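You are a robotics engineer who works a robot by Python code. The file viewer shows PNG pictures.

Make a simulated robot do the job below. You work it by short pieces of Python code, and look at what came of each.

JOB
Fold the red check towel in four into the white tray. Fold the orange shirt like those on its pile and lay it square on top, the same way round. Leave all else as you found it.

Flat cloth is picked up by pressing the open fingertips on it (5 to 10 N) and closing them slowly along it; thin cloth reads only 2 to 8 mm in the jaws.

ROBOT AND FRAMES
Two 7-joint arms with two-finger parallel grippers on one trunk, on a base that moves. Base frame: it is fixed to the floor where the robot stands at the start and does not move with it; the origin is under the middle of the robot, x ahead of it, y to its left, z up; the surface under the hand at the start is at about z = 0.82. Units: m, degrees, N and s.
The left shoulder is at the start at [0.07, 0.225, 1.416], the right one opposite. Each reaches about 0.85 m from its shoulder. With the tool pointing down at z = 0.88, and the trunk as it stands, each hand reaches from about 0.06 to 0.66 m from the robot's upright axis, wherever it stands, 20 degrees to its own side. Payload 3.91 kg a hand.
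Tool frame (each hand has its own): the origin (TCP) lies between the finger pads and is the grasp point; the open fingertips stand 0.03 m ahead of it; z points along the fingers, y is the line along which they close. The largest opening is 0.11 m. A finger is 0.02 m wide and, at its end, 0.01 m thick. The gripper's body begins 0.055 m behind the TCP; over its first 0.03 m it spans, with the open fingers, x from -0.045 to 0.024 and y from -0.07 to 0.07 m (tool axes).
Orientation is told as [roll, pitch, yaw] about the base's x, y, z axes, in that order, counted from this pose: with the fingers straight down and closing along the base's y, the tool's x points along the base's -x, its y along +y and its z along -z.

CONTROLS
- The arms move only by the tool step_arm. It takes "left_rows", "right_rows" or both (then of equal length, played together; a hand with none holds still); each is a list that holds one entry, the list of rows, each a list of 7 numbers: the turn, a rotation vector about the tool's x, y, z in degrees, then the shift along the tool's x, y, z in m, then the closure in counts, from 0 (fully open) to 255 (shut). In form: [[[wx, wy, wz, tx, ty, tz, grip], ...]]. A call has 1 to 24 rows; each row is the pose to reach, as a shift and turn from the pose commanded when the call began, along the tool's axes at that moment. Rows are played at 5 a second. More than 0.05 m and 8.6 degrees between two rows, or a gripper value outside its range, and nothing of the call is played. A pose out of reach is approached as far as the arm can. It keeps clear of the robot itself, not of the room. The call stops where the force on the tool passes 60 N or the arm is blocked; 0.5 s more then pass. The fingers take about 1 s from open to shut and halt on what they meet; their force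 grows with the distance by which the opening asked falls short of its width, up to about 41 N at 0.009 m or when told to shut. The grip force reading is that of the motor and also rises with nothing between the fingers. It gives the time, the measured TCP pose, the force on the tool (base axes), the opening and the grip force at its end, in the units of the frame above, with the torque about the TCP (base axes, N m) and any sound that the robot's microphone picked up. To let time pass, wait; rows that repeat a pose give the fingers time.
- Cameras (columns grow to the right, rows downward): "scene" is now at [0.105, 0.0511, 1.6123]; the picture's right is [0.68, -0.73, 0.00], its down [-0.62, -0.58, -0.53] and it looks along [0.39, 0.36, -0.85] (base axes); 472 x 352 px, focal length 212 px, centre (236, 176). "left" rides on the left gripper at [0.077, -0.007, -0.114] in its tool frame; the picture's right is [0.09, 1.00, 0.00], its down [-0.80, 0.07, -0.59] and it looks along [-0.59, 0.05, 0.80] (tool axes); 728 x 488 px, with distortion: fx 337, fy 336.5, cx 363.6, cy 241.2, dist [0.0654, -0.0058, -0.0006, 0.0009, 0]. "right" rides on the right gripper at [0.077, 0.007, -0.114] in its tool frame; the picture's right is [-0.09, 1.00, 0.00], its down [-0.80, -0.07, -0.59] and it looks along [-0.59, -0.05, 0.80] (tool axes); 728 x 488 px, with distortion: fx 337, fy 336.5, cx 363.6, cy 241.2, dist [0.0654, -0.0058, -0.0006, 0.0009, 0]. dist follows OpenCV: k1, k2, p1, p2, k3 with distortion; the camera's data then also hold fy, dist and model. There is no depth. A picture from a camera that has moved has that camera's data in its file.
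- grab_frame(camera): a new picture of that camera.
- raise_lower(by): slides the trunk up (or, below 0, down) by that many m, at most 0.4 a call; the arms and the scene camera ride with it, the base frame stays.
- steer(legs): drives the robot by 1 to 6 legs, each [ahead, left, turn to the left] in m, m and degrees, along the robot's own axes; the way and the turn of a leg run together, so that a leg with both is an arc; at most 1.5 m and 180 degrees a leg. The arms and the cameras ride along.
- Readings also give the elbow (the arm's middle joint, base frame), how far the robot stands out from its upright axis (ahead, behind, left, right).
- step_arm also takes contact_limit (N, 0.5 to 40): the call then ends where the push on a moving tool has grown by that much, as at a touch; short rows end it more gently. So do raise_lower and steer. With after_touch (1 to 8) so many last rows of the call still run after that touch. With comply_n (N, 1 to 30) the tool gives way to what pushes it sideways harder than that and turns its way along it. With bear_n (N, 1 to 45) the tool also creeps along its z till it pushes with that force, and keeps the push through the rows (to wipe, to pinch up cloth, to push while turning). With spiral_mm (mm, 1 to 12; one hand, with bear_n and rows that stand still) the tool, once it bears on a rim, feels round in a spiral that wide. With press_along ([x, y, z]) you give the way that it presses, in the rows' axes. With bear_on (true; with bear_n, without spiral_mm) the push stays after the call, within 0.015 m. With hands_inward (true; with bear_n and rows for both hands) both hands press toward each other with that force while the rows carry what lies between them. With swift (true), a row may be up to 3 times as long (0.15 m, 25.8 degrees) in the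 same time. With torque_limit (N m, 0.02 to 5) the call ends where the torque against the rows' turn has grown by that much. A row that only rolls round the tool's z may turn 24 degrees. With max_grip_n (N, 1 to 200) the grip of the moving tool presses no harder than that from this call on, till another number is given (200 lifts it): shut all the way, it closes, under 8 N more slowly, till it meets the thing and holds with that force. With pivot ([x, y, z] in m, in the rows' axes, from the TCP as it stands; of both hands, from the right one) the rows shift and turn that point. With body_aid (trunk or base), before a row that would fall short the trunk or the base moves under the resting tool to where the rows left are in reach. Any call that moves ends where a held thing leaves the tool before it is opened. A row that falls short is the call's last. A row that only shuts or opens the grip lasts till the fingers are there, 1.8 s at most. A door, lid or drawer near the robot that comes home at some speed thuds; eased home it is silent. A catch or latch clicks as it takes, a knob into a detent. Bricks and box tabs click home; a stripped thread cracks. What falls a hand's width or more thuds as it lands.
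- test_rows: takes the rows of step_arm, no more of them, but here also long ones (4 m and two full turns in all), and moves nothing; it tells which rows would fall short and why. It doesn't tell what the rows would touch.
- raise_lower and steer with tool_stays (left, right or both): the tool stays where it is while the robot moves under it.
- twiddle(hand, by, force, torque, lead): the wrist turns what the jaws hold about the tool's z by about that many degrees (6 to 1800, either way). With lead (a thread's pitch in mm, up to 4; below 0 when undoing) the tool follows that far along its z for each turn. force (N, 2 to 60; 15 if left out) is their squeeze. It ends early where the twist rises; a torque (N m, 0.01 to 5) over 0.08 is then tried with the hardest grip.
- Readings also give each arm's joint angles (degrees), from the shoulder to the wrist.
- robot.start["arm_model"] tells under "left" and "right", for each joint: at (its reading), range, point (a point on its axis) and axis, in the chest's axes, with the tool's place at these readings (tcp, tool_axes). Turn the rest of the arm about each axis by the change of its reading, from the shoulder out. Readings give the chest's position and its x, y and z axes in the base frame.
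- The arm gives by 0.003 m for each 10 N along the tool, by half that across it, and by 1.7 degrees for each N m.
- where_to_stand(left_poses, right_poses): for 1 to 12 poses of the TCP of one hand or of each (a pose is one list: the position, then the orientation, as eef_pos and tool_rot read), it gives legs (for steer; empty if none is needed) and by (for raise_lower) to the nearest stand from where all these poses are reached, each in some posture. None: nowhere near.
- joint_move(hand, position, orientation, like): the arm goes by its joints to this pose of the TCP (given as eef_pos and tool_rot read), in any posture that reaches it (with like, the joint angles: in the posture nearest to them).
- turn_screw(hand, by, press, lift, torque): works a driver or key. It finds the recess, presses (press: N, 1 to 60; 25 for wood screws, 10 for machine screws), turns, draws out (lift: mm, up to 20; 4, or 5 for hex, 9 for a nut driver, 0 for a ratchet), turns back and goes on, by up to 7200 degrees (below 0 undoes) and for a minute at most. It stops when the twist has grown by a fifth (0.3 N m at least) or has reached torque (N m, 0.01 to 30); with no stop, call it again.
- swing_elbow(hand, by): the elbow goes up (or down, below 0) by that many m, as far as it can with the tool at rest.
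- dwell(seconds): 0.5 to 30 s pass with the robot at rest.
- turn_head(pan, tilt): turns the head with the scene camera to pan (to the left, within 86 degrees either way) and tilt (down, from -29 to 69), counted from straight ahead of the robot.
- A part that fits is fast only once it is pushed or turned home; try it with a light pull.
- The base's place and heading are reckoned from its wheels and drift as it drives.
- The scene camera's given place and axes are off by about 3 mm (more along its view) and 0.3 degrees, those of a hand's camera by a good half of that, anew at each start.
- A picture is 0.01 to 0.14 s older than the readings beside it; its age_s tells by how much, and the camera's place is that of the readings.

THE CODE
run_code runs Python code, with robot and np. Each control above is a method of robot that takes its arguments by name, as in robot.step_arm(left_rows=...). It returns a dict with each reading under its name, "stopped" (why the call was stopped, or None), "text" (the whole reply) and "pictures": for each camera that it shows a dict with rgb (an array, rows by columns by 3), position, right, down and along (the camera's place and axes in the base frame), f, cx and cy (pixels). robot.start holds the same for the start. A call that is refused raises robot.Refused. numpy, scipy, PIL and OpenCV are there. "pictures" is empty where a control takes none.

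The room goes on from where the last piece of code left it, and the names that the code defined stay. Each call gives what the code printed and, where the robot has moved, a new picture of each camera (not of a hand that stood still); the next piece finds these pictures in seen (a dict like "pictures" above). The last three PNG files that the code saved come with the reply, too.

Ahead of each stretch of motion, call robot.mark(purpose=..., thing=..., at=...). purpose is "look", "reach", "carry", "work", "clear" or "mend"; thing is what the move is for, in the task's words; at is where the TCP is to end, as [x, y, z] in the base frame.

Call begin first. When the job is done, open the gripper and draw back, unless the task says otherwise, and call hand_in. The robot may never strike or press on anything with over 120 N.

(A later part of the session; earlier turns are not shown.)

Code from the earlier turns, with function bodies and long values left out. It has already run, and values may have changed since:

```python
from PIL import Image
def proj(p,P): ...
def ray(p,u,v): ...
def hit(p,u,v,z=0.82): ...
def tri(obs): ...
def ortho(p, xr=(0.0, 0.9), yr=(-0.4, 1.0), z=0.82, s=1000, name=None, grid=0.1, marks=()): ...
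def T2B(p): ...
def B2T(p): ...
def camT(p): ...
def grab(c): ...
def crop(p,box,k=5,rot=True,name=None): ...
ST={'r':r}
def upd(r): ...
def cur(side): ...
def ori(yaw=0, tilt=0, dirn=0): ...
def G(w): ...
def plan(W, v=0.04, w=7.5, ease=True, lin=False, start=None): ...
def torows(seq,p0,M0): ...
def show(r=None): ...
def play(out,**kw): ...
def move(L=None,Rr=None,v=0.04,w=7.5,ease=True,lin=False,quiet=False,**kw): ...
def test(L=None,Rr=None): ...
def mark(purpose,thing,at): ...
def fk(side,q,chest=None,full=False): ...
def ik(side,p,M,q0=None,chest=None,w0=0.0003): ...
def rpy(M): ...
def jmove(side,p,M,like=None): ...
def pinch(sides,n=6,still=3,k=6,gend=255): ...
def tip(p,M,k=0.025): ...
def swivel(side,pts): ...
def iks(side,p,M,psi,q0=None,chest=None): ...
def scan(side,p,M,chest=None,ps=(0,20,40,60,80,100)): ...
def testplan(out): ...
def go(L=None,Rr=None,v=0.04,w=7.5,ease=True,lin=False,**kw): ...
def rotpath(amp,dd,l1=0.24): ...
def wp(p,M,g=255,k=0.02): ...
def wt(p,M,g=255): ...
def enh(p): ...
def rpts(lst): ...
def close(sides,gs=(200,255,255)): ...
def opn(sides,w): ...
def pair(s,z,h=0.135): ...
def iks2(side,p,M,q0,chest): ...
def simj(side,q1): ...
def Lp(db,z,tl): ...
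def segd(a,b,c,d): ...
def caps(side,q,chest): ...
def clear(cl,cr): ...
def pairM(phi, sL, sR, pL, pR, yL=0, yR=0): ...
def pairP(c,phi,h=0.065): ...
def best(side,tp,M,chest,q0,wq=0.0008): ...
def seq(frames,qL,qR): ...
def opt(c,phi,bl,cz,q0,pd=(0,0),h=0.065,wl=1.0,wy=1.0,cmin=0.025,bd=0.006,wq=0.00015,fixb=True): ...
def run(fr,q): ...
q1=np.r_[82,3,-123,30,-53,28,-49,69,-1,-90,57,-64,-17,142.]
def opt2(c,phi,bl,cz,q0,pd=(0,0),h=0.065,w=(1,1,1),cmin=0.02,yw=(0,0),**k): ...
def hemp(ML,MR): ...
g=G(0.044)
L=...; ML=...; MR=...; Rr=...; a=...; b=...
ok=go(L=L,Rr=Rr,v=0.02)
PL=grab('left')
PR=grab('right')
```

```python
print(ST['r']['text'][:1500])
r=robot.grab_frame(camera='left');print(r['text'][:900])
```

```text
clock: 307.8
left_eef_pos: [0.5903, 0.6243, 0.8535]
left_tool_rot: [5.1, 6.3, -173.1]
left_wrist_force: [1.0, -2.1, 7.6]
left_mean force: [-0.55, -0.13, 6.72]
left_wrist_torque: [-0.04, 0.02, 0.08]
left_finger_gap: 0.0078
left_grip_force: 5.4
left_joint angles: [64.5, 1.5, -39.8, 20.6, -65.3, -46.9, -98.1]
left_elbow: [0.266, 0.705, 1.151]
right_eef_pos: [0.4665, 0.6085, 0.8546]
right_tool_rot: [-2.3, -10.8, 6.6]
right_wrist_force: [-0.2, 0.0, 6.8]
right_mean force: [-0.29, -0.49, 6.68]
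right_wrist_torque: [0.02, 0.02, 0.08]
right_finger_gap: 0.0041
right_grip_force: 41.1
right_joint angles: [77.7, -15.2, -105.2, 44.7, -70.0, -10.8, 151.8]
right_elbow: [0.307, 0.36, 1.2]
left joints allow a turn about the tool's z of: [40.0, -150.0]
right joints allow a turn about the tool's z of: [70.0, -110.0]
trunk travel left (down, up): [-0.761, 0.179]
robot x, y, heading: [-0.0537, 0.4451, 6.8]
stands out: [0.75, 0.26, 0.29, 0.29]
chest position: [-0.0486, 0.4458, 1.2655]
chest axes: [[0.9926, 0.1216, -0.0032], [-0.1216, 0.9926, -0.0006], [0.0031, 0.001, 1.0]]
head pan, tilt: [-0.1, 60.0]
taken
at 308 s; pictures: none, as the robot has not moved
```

```python
p,M=cur('left');q=np.array(ST['r']['left_joint angles'],float)
def sweep(side,p,M,q,ps,chest=None):
    for psi in ps:
        q,e,m=iks(side,p,M,psi,q0=q,chest=chest);print('  psi',psi,np.round(q).astype(int),'err %.2f margin %.0f'%(e,m),'elbow',np.round(fk(side,q,chest,True)[2][3],3))
print(swivel('left',fk('left',q,None,True)[2]))
sweep('left',p,M,q,(40,55,70,85,100,115))
w=wt([0.659,0.53,0.86],ori(-180,14,-50));print('lifted')
sweep('left',w[0],w[1],q,(40,55,70,85,100,115))
w=wt([0.659,0.47,0.92],ori(-180,16,-50));print('lifted2')
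sweep('left',w[0],w[1],q,(40,55,70,85,100,115))
```

```text
38.122089997604405
  psi 40 [ 66   1 -42  17 -64 -44 -99] err 0.00 margin 15 elbow [0.348 0.662 1.159]
  psi 55 [ 71  -3 -57   9 -66 -30 -94] err 0.00 margin 7 elbow [0.355 0.642 1.181]
  psi 70 [ 72  -3 -58   8 -66 -29 -94] err 0.00 margin 6 elbow [0.355 0.64  1.183]
  psi 85 [ 72  -3 -58   8 -66 -29 -94] err 0.00 margin 6 elbow [0.355 0.64  1.183]
  psi 100 [ 72  -3 -58   8 -66 -29 -94] err 0.00 margin 6 elbow [0.355 0.64  1.183]
  psi 115 [ 72  -3 -58   8 -66 -29 -94] err 0.00 margin 6 elbow [0.355 0.64  1.183]
lifted
  psi 40 [ 63   6 -41  34 -72 -42 -88] err 0.00 margin 12 elbow [0.341 0.692 1.142]
  psi 55 [ 67   8 -56  34 -72 -29 -80] err 0.00 margin 12 elbow [0.348 0.697 1.161]
  psi 70 [ 72   9 -71  35 -71 -15 -73] err 0.00 margin 13 elbow [0.354 0.701 1.179]
  psi 85 [ 77  10 -87  38 -67  -3 -65] err 0.00 margin 17 elbow [0.359 0.703 1.198]
  psi 100 [  82   10 -102   42  -61    8  -55] err 0.00 margin 23 elbow [0.363 0.705 1.219]
  psi 115 [  87    9 -117   47  -53   18  -44] err 0.00 margin 30 elbow [0.366 0.702 1.243]
lifted2
  psi 40 [ 68   2 -42  36 -78 -42 -77] err 0.00 margin 6 elbow [0.352 0.668 1.167]
  psi 55 [ 72   4 -57  36 -77 -28 -71] err 0.00 margin 7 elbow [0.357 0.675 1.186]
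  psi 70 [ 77   5 -72  38 -75 -15 -64] err 0.00 margin 9 elbow [0.362 0.68  1.205]
  psi 85 [ 82   6 -87  42 -70  -3 -56] err 0.00 margin 14 elbow [0.365 0.683 1.226]
  psi 100 [  88    6 -101   46  -64    9  -48] err 0.00 margin 20 elbow [0.368 0.684 1.25 ]
  psi 115 [  94    5 -116   50  -55   19  -38] err 0.00 margin 28 elbow [0.368 0.682 1.276]
at 308 s; pictures: none, as the robot has not moved
```

```python
mark('work','orange shirt half fold',[0.6,0.18,0.875])
ok=go(L=[wt([0.660,0.545,0.848],ori(-180,11,-40)),wt([0.660,0.520,0.878],ori(-180,14,-40))],Rr=[wt([0.538,0.543,0.848],ori(0,13,5)),wt([0.538,0.518,0.878],ori(0,16,20))],v=0.025)
PL=grab('left');PR=grab('right');PS=grab('scene')
ortho(enh(PS),(0.35,0.8),(0.05,0.65),z=0.825,s=1600,name='a.png',grid=0.05)
Image.fromarray(enh(PL)['rgb']).resize((1092,732),Image.BICUBIC).save('b.png')
Image.fromarray(enh(PR)['rgb']).resize((1092,732),Image.BICUBIC).save('c.png')
```

```text
5 rows: every row is in reach
left [0.6526 0.526  0.9025] z [ 0.18 -0.15 -0.97] y [-0.01 -0.99  0.15] F [-0.1  0.4 -1.9] gap 0.0041 gf 40.6 q [60, 6, -38, 41, -75, -49, -83]
right [0.5302 0.5149 0.9037] z [ 0.26  0.09 -0.96] y [-0.01  1.    0.09] F [ 0.1 -0.3 -1.5] gap 0.0041 gf 41.0 q [82, 4, -99, 74, -68, -18, 158]
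t 309.3 chest z 1.2655 stopped None ["left joints allow a turn about the tool's z of: [150.0, -250.0]", "right joints allow a turn about the tool's z of: [40.0, -190.0]"]
at 309 s; pictures: scene, right, left, a.png, b.png, c.png
```

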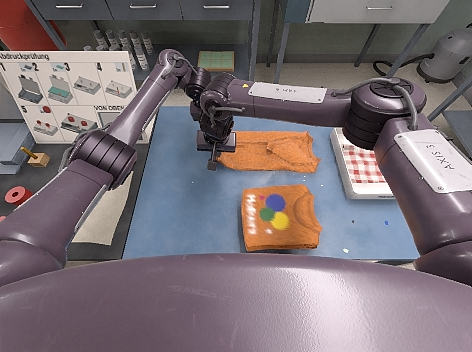

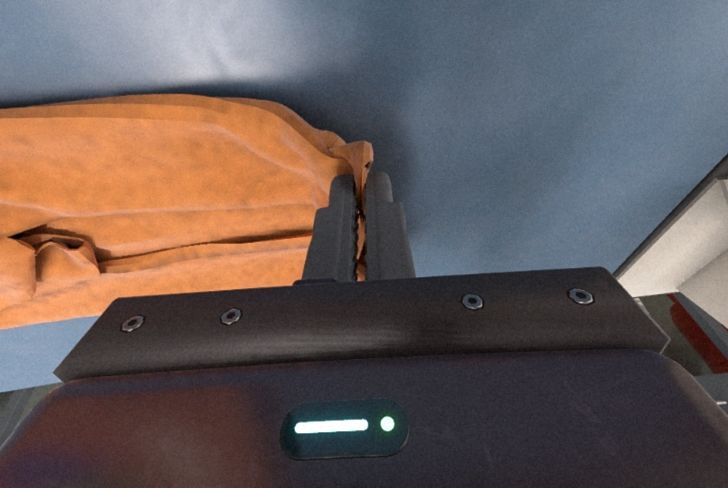

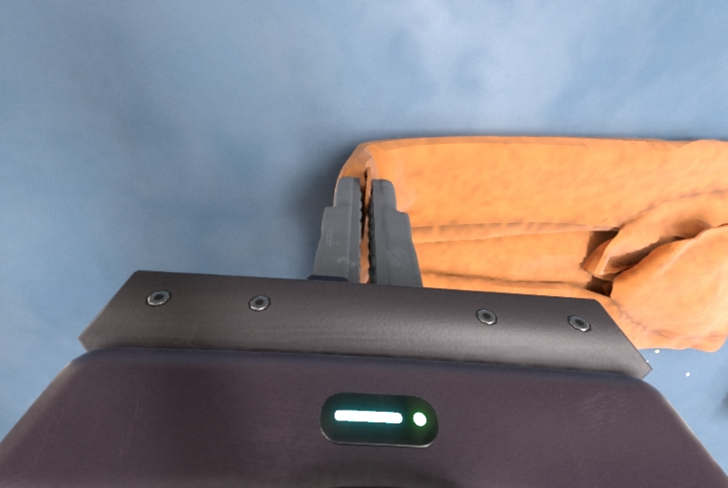

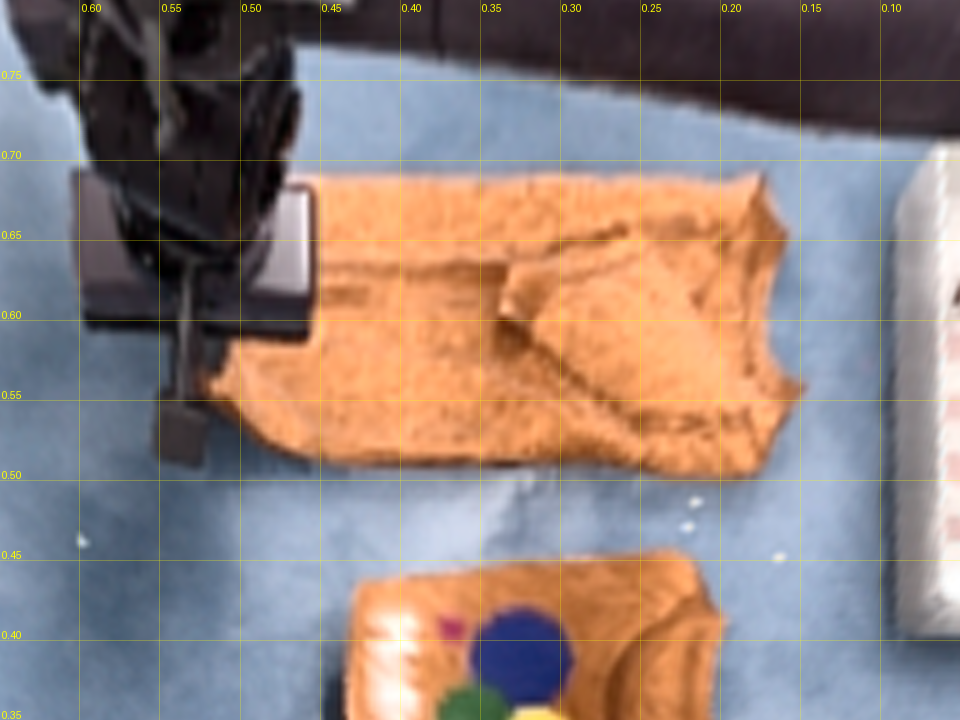

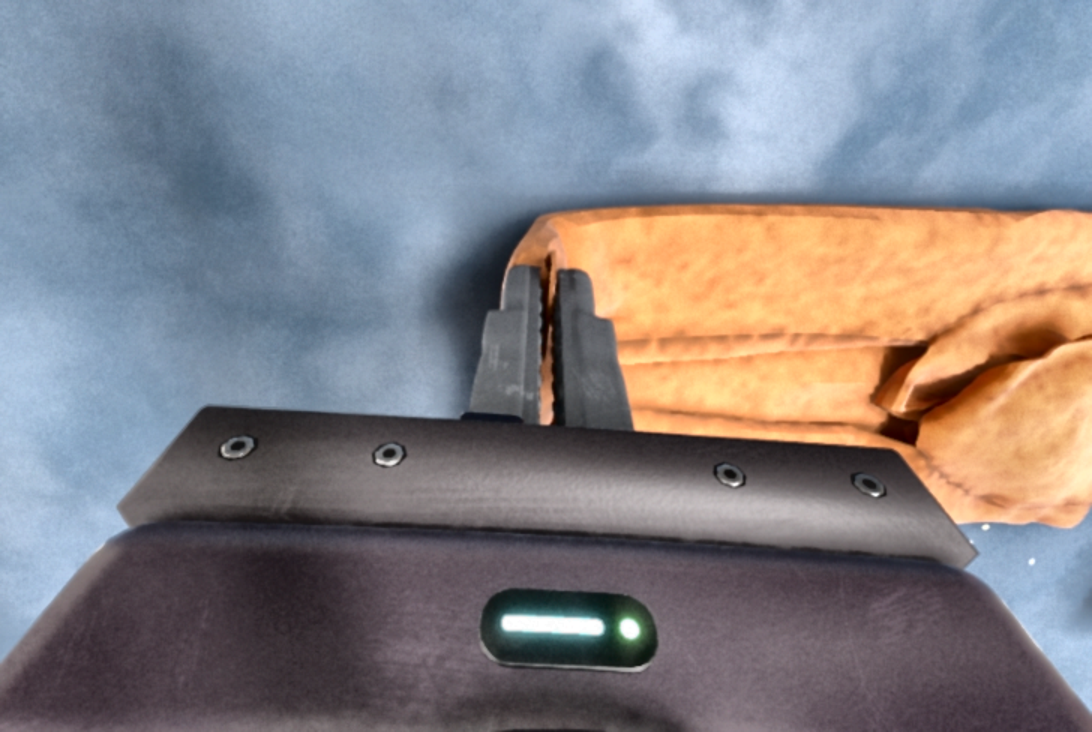

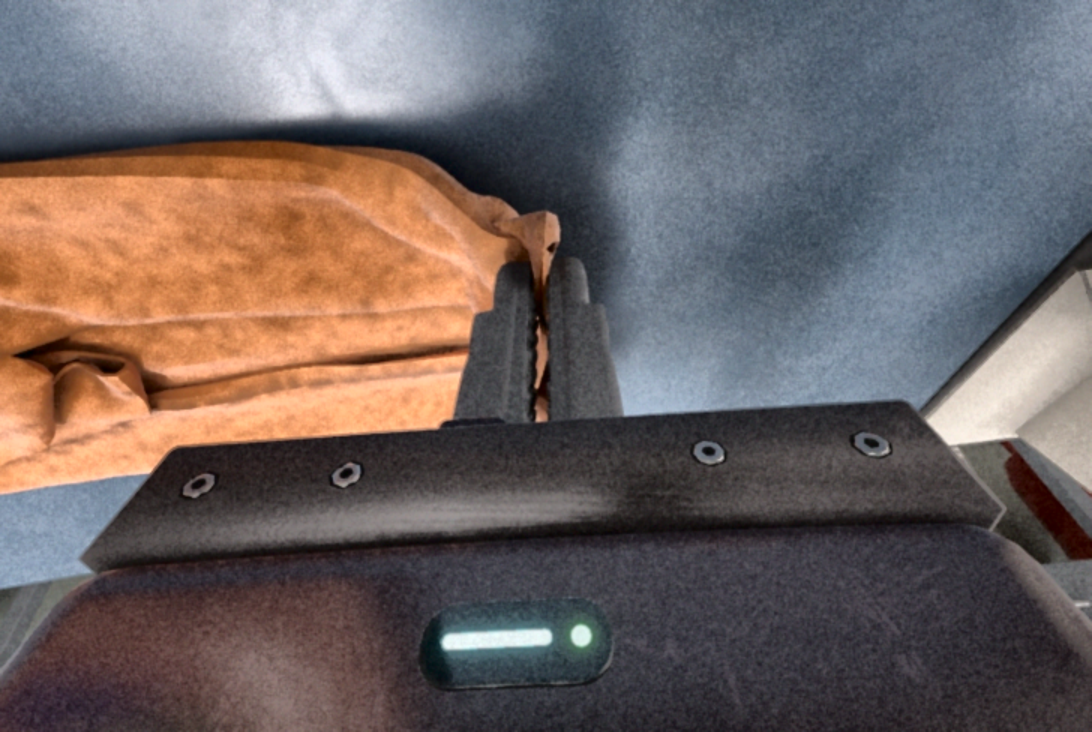

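```python
for b in (0.08,0.12,0.16,0.2):
    for cz in (1.2,1.265):
        opt2([0.598,0.185,0.822],-90,b,cz,q1,(-3,-5),0.062,(5,1,3),-0.01)
print()
for b in (0.12,0.16,0.22,0.28):
    opt2([0.34,0.41,1.09],90,b,1.44,np.r_[109,74,-122,135,-74,9,145,86,-13,-96,64,-66,13,-9.],(0,0),0.062,(1,1,1),0.0)
    opt2([0.34,0.245,0.9],90,b,1.44,np.r_[59,18,-109,100,-74,-34,162,60,19,-102,79,-41,-5,-39.],(25,25),0.062,(1,1,1),0.0)
```

```text
[0.6  0.18 0.82] -90 0.08 1.2  | l ori(180,9,13) [ 82   7 -94  39 -74  -7 -59] | r ori(-0,13,28) [ 78  -4 -90  60 -74 -18 152] clr -0.010
[0.6  0.18 0.82] -90 0.08 1.265  | l ori(180,9,11) [  84    0 -127   38  -55   17  -43] | r ori(-0,17,21) [ 67  -3 -89  60 -65 -31 144] clr -0.010
[0.6  0.18 0.82] -90 0.12 1.2  | l ori(180,10,11) [  90   -1 -119   40  -65   14  -43] | r ori(0,17,22) [ 74   6 -86  74 -74 -27 152] clr -0.010
[0.6  0.18 0.82] -90 0.12 1.265  | l ori(180,12,11) [  77   -4 -105   28  -64   -2  -56] | r ori(-0,14,23) [ 66   3 -84  64 -69 -31 142] clr -0.010
[0.6  0.18 0.82] -90 0.16 1.2  | l ori(179,12,10) [  84   -6 -105   33  -70    0  -50] | r ori(-0,15,21) [ 78  12 -91  79 -73 -21 154] clr -0.011
[0.6  0.18 0.82] -90 0.16 1.265  | l ori(179,14,8) [ 74  -7 -96  25 -63 -12 -59] | r ori(-0,13,26) [ 67  10 -85  69 -70 -28 142] clr -0.010
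[0.6  0.18 0.82] -90 0.2 1.2  | l ori(179,15,7) [ 80 -11 -90  25 -71 -16 -57] | r ori(-0,12,27) [ 82  17 -96  82 -71 -14 153] clr -0.010
[0.6  0.18 0.82] -90 0.2 1.265  | l ori(179,17,6) [ 72 -12 -88  21 -61 -21 -63] | r ori(-0,11,29) [ 66  16 -84  73 -71 -26 140] clr -0.010

[0.34 0.41 1.09] 90 0.12 1.44  | l ori(0,12,-108) [  84   92 -100  134  -74    0  131] | r ori(180,29,81) [ 71 -14 -88  69 -59 -18 -17] clr 0.010
[0.34 0.24 0.9 ] 90 0.12 1.44  | l ori(-7,10,98) [  60   28 -109  105  -74  -35  162] | r ori(-180,25,90) [  58    8 -101   73  -42  -12  -35] clr 0.010
[0.34 0.41 1.09] 90 0.16 1.44  | l ori(-0,10,-161) [ 110   70 -127  135  -74    2  151] | r ori(179,21,90) [ 77 -14 -90  68 -66  -8 -12] clr -0.000
[0.34 0.24 0.9 ] 90 0.16 1.44  | l ori(-9,8,108) [  60   22 -108  101  -74  -32  162] | r ori(-180,25,90) [  59   15 -103   79  -41  -11  -36] clr 0.009
[0.34 0.41 1.09] 90 0.22 1.44  | l ori(-2,11,-162) [  98   59 -114  135  -74    2  162] | r ori(-180,11,111) [ 85 -13 -96  68 -74   3  -9] clr -0.000
[0.34 0.24 0.9 ] 90 0.22 1.44  | l ori(-12,8,129) [  61   11 -109   93  -74  -25  162] | r ori(-180,25,90) [  60   25 -104   86  -40  -10  -39] clr 0.005
[0.34 0.41 1.09] 90 0.28 1.44  | l ori(-7,12,-135) [  86   54 -101  134  -74   -1  162] | r ori(-180,5,133) [  92   -9 -103   77  -74    8   -3] clr -0.000
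[0.34 0.24 0.9 ] 90 0.28 1.44  | l ori(-12,7,138) [  60    2 -107   85  -74  -24  162] | r ori(-180,25,90) [  61   35 -105   90  -39   -7  -43] clr 0.006
at 309 s; pictures: none, as the robot has not moved
```

```python
r=upd(robot.swing_elbow(hand='left',by=0.10));show(r)
ok=go(L=[wt([0.660,0.515,0.903],ori(-180,15,-25))],Rr=[wt([0.538,0.513,0.903],ori(0,17,30))],v=0.025)
if ok:
    r=upd(robot.steer(legs=[[0,-0.26,0]]));show(r);print(r['robot x, y, heading'])
PL=grab('left');PR=grab('right');PS=grab('scene')
ortho(enh(PS),(0.2,0.8),(0.0,0.6),z=0.825,s=1600,name='a.png',grid=0.05)
Image.fromarray(enh(PL)['rgb']).resize((1092,732),Image.BICUBIC).save('b.png')
Image.fromarray(enh(PR)['rgb']).resize((1092,732),Image.BICUBIC).save('c.png')
```

```text
left [0.6531 0.5258 0.9031] z [ 0.18 -0.15 -0.97] y [-0.01 -0.99  0.15] F [ 1.2 -0.9 -2.2] gap 0.0041 gf 40.4 q [84, 11, -102, 49, -62, 4, -50]
right [0.5303 0.5148 0.9032] z [ 0.26  0.09 -0.96] y [-0.01  1.    0.09] F [ 0.2 -0.8 -0.5] gap 0.0041 gf 40.8 q [82, 4, -99, 74, -68, -18, 158]
t 311.2 chest z 1.2653 stopped None []
2 rows: every row is in reach
left [0.6537 0.5193 0.9313] z [ 0.23 -0.11 -0.97] y [-0.01 -0.99  0.11] F [-0.2 -0.8 -1.9] gap 0.0041 gf 40.4 q [88, 12, -103, 55, -63, 1, -46]
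right [0.5311 0.5086 0.9311] z [ 0.25  0.15 -0.96] y [-0.02  0.99  0.14] F [ 0.7 -0.7 -1.7] gap 0.0041 gf 41.3 q [84, 8, -97, 79, -68, -15, 159]
t 312.1 chest z 1.2653 stopped None ["left joints allow a turn about the tool's z of: [150.0, -340.0]", "right joints allow a turn about the tool's z of: [30.0, -180.0]"]
left [0.6525 0.2523 0.9315] z [ 0.23 -0.11 -0.97] y [-0.01 -0.99  0.11] F [-0.4 -1.  -0.8] gap 0.0041 gf 40.1 q [88, 12, -103, 55, -63, 1, -46]
right [0.5304 0.2421 0.9312] z [ 0.25  0.15 -0.96] y [-0.02  0.99  0.15] F [ 0.3  0.5 -0.3] gap 0.0041 gf 40.6 q [84, 8, -97, 79, -68, -15, 159]
t 314.5 chest z 1.2653 stopped None []
[-0.021, 0.1847, 6.8]
at 315 s; pictures: scene, right, left, a.png, b.png, c.png
```

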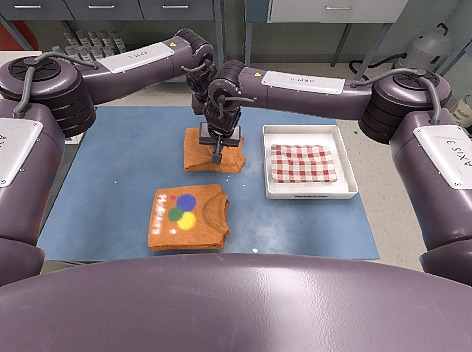

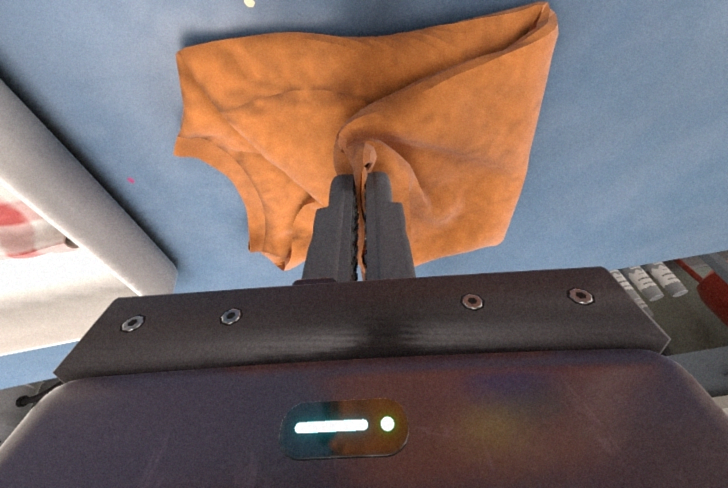

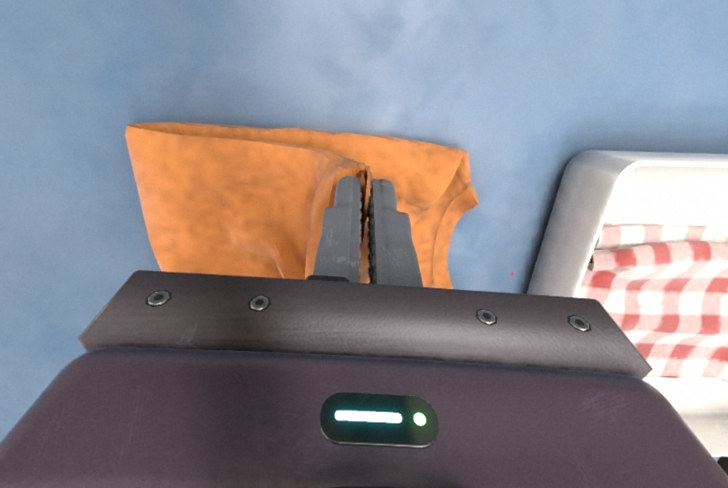

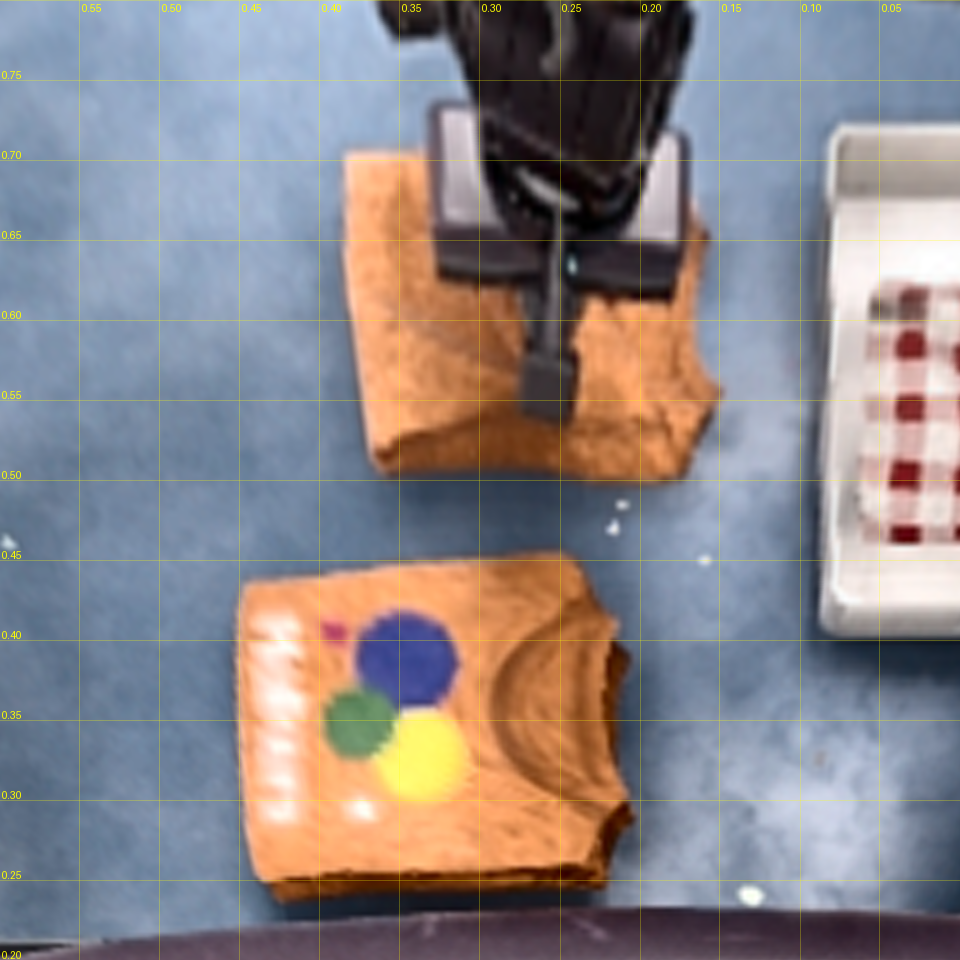

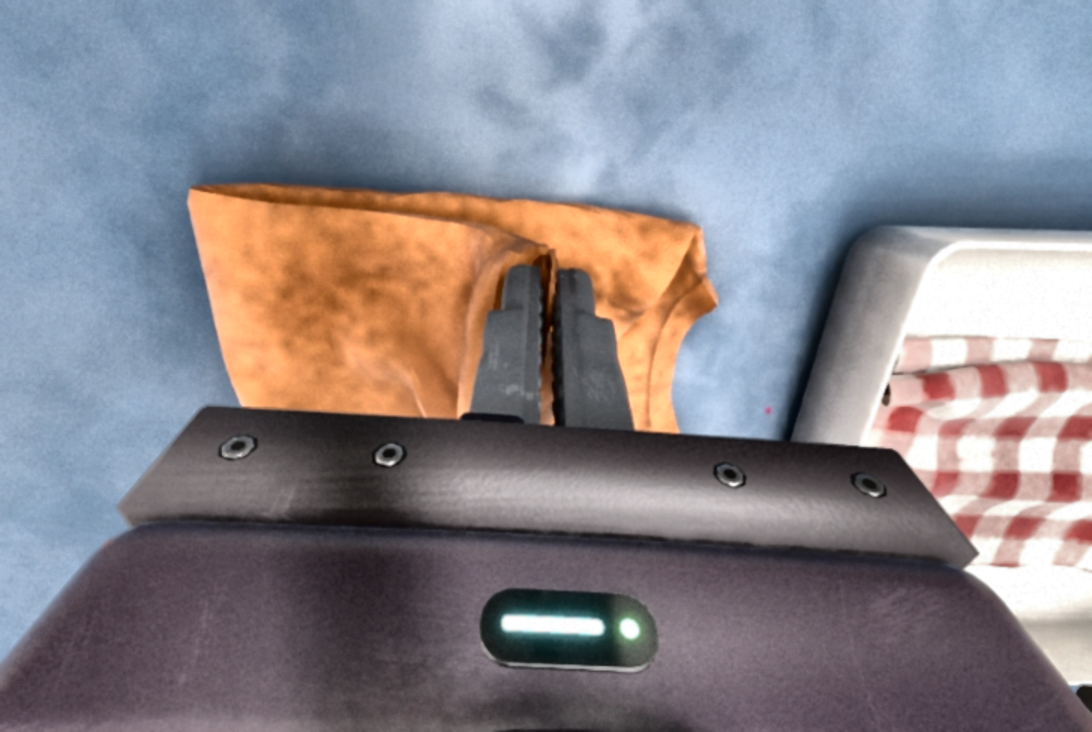

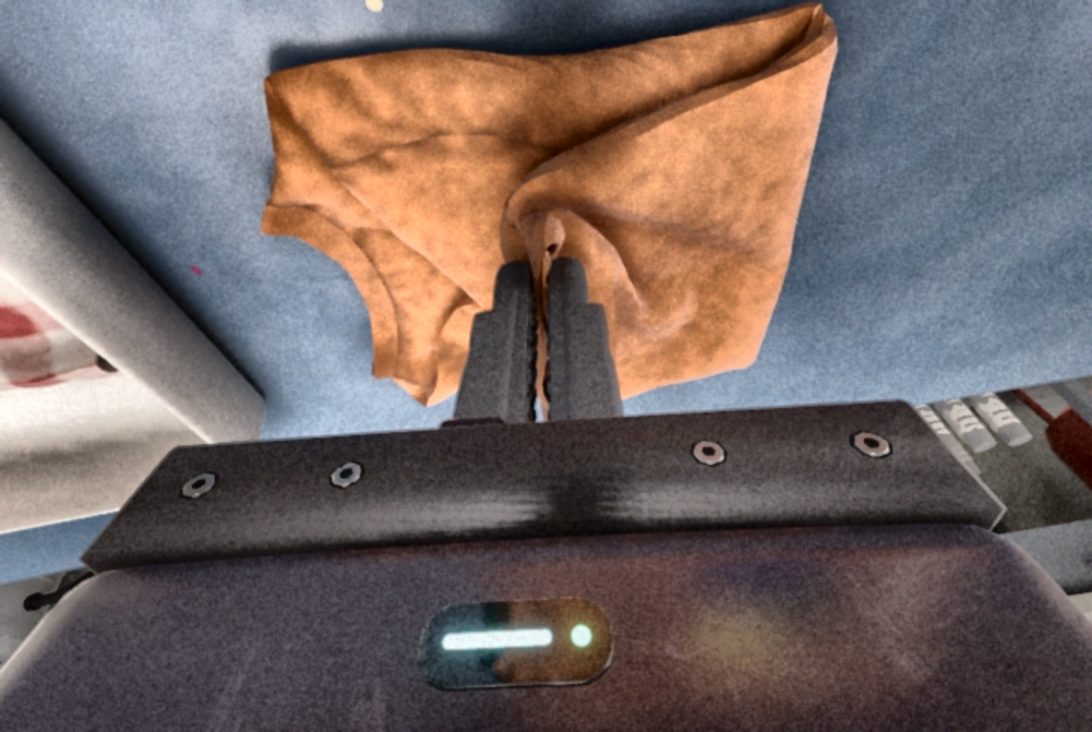

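```python
L=[wt([0.659,0.228,0.878],ori(-180,16,-8)),wt([0.659,0.207,0.846],ori(-180,16,8))]
Rr=[wt([0.535,0.224,0.878],ori(0,19,40)),wt([0.533,0.202,0.846],ori(0,21,48))]
ok=go(L=L,Rr=Rr,v=0.02)
PL=grab('left');PR=grab('right');PS=grab('scene')
ortho(enh(PS),(0.4,0.8),(0.05,0.45),z=0.835,s=2000,name='a.png',grid=0.05)
ortho(enh(PL),(0.45,0.75),(0.1,0.42),z=0.835,s=2600,name='b.png',grid=0.05)
ortho(enh(PR),(0.45,0.75),(0.1,0.42),z=0.835,s=2600,name='c.png',grid=0.05)
```

```text
6 rows: every row is in reach
left [0.6511 0.2058 0.8752] z [ 0.28  0.03 -0.96] y [ 0.   -1.   -0.03] F [-0.5 -0.1 -1.4] gap 0.0041 gf 39.8 q [82, -4, -109, 39, -62, -4, -44]
right [0.5261 0.1946 0.8741] z [ 0.24  0.27 -0.93] y [-0.03  0.96  0.27] F [-0.   0.6  0.3] gap 0.0037 gf 40.9 q [77, 21, -99, 85, -54, -16, 149]
t 317.0 chest z 1.2653 stopped None ["left joints allow a turn about the tool's z of: [150.0, -330.0]", "right joints allow a turn about the tool's z of: [90.0, -180.0]"]
at 317 s; pictures: scene, right, left, a.png, b.png, c.png
```

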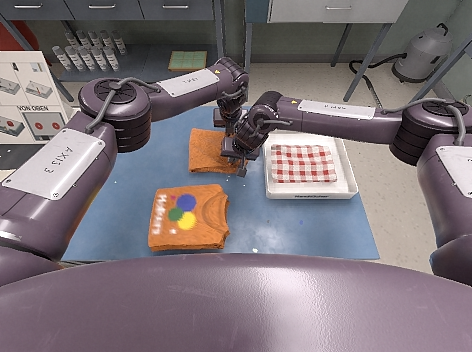

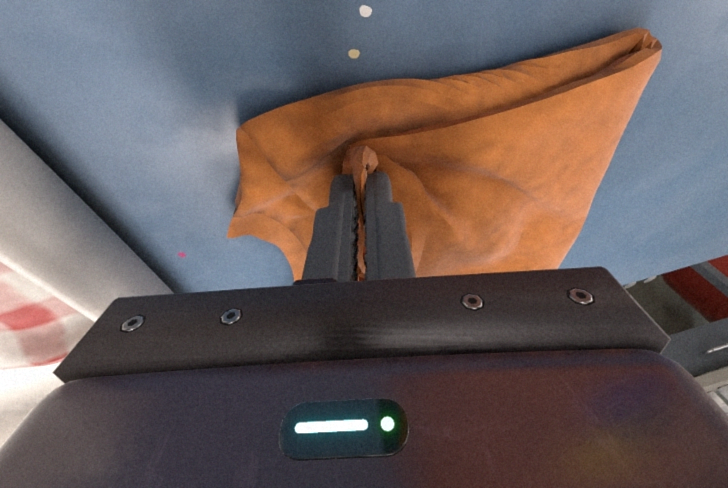

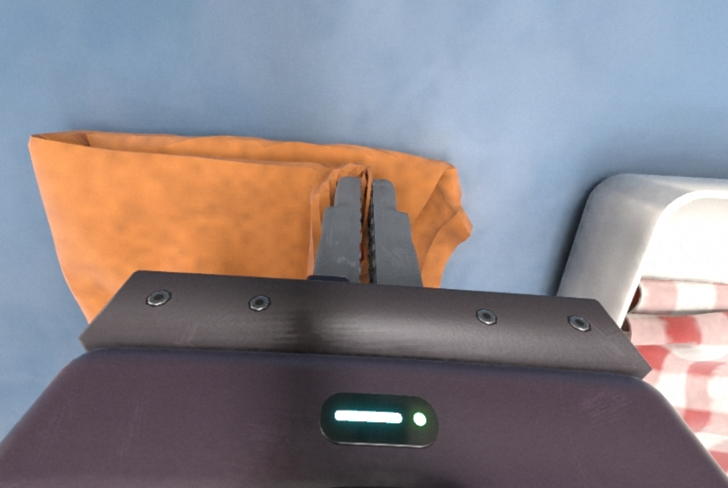

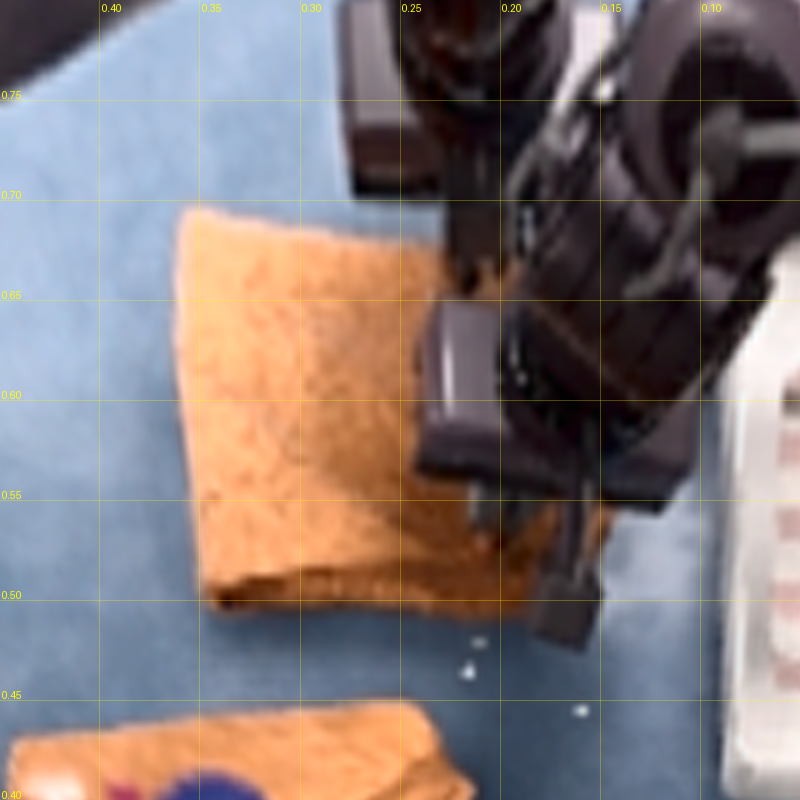

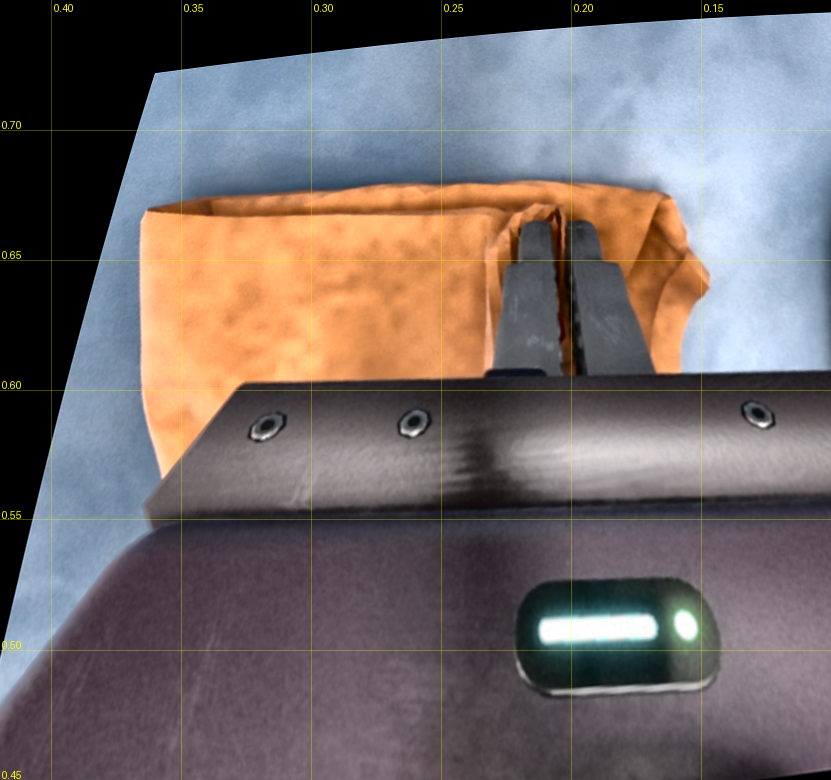

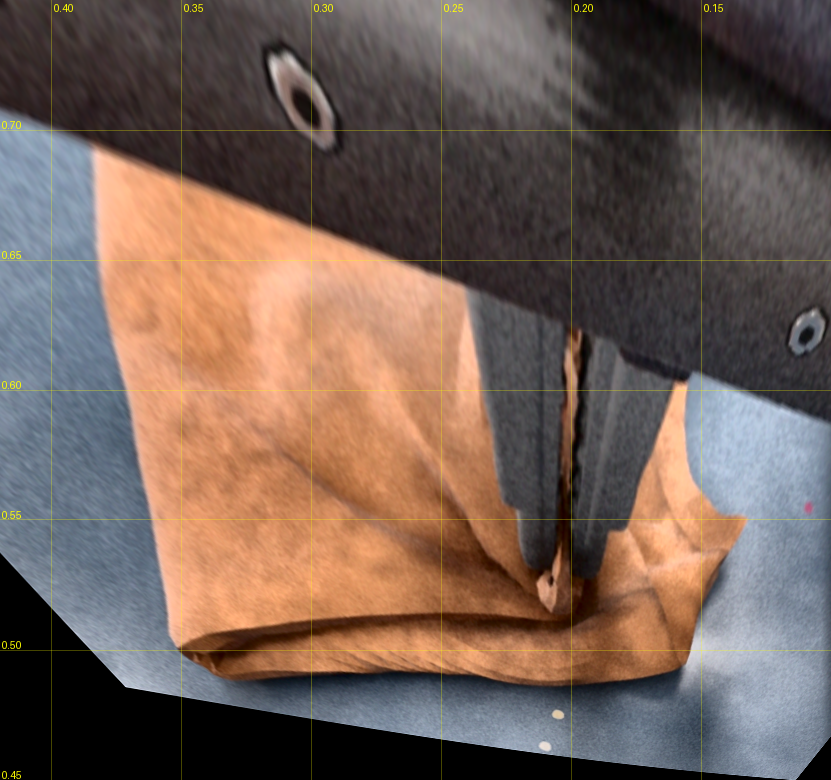

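```python
mark('clear','orange shirt hem',[0.6,0.18,0.91])
opn(['left','right'],0.018)
g=G(0.05)
L=[wt([0.659,0.196,0.858],ori(-180,15,8),G(0.018)),wt([0.659,0.180,0.885],ori(-180,14,8),g)]
Rr=[wt([0.532,0.190,0.858],ori(0,20,45),G(0.018)),wt([0.527,0.176,0.885],ori(0,15,25),g)]
ok=go(L=L,Rr=Rr,v=0.02)
PL=grab('left');PR=grab('right');PS=grab('scene')
ortho(enh(PS),(0.4,0.8),(0.05,0.45),z=0.835,s=2000,name='a.png',grid=0.05)
ortho(enh(PL),(0.45,0.75),(0.1,0.42),z=0.835,s=2600,name='b.png',grid=0.05)
ortho(enh(PR),(0.45,0.75),(0.1,0.42),z=0.835,s=2600,name='c.png',grid=0.05)
```

```text
4 rows: every row is in reach
left [0.6527 0.1773 0.9134] z [ 0.24  0.04 -0.97] y [ 0.01 -1.   -0.04] F [ 0.2 -1.4 -2.9] gap 0.05 gf 0.1 q [85, -12, -109, 29, -68, 1, -46]
right [0.5196 0.1717 0.9137] z [ 0.23  0.11 -0.97] y [-0.02  0.99  0.11] F [ 1.2 -0.7 -1.2] gap 0.05 gf 0.0 q [84, 20, -99, 88, -68, -16, 157]
t 319.1 chest z 1.2646 stopped None ["left joints allow a turn about the tool's z of: [20.0, -320.0]", "right joints allow a turn about the tool's z of: [20.0, -170.0]"]
at 319 s; pictures: scene, right, left, a.png, b.png, c.png
```

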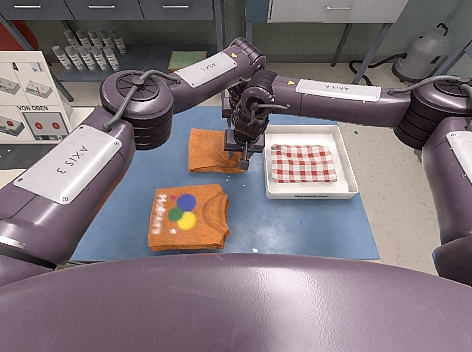

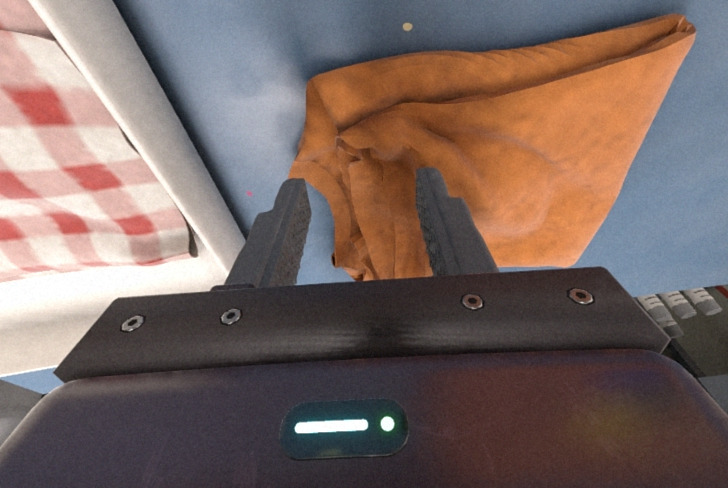

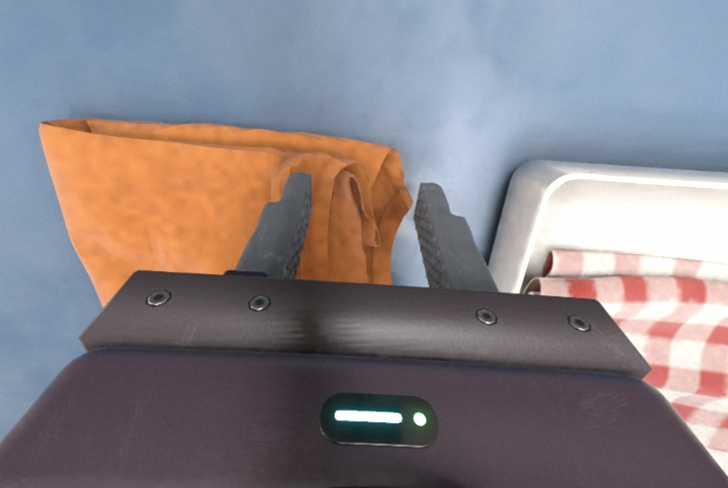

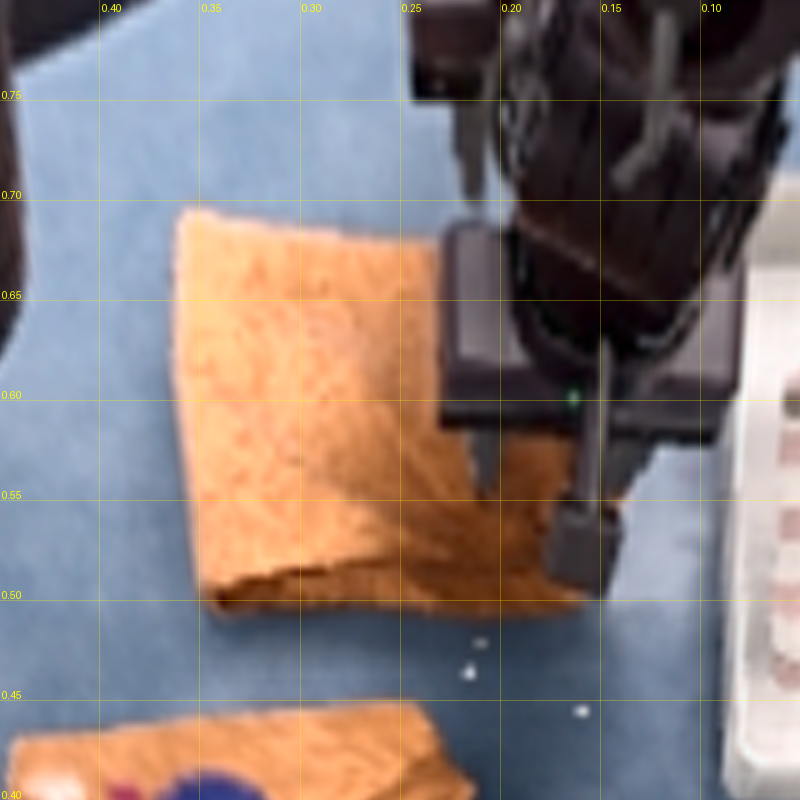

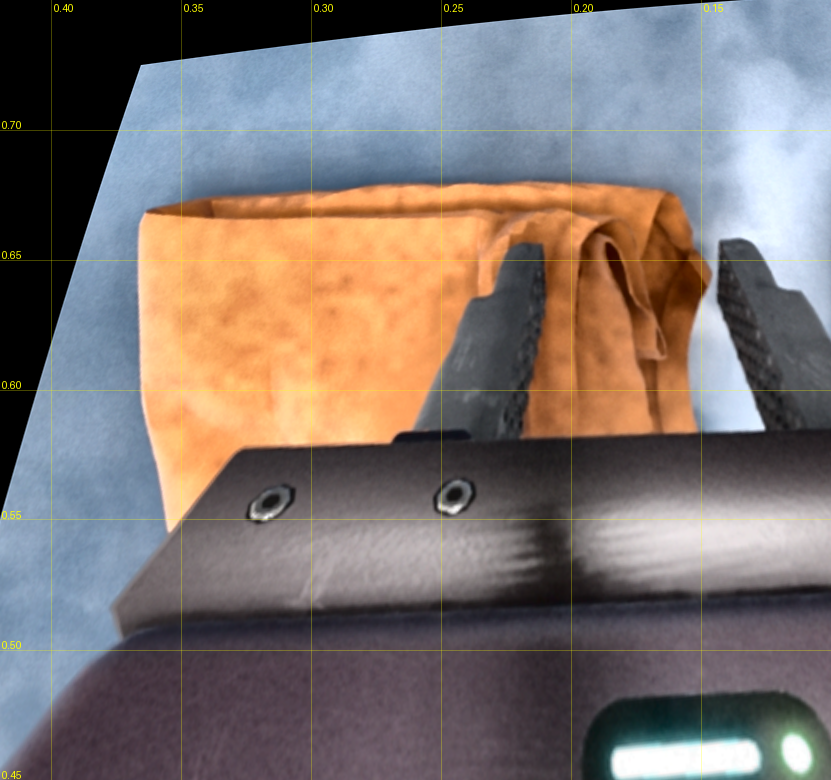

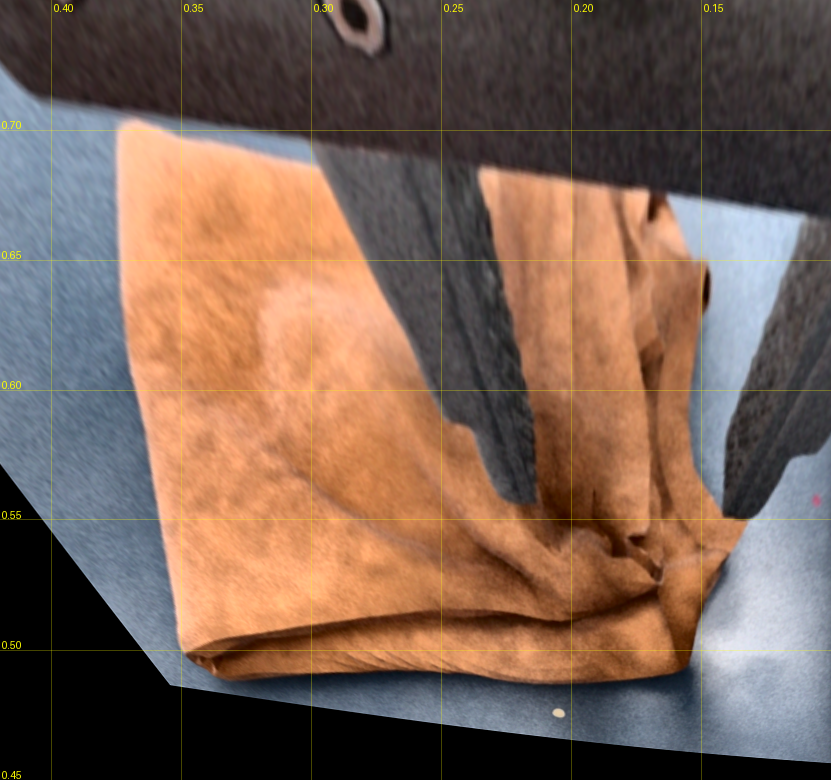

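```python
crop(enh(PL),(200,110,440,300),k=6,rot=False,name='a.png')
crop(enh(PR),(260,30,520,290),k=5,rot=False,name='b.png')
print(PL['position'],PR['position'])
```

```text
[0.70054327 0.17836361 1.0434    ] [0.41716597 0.16705927 1.0063    ]
at 319 s; pictures: a.png, b.png
```

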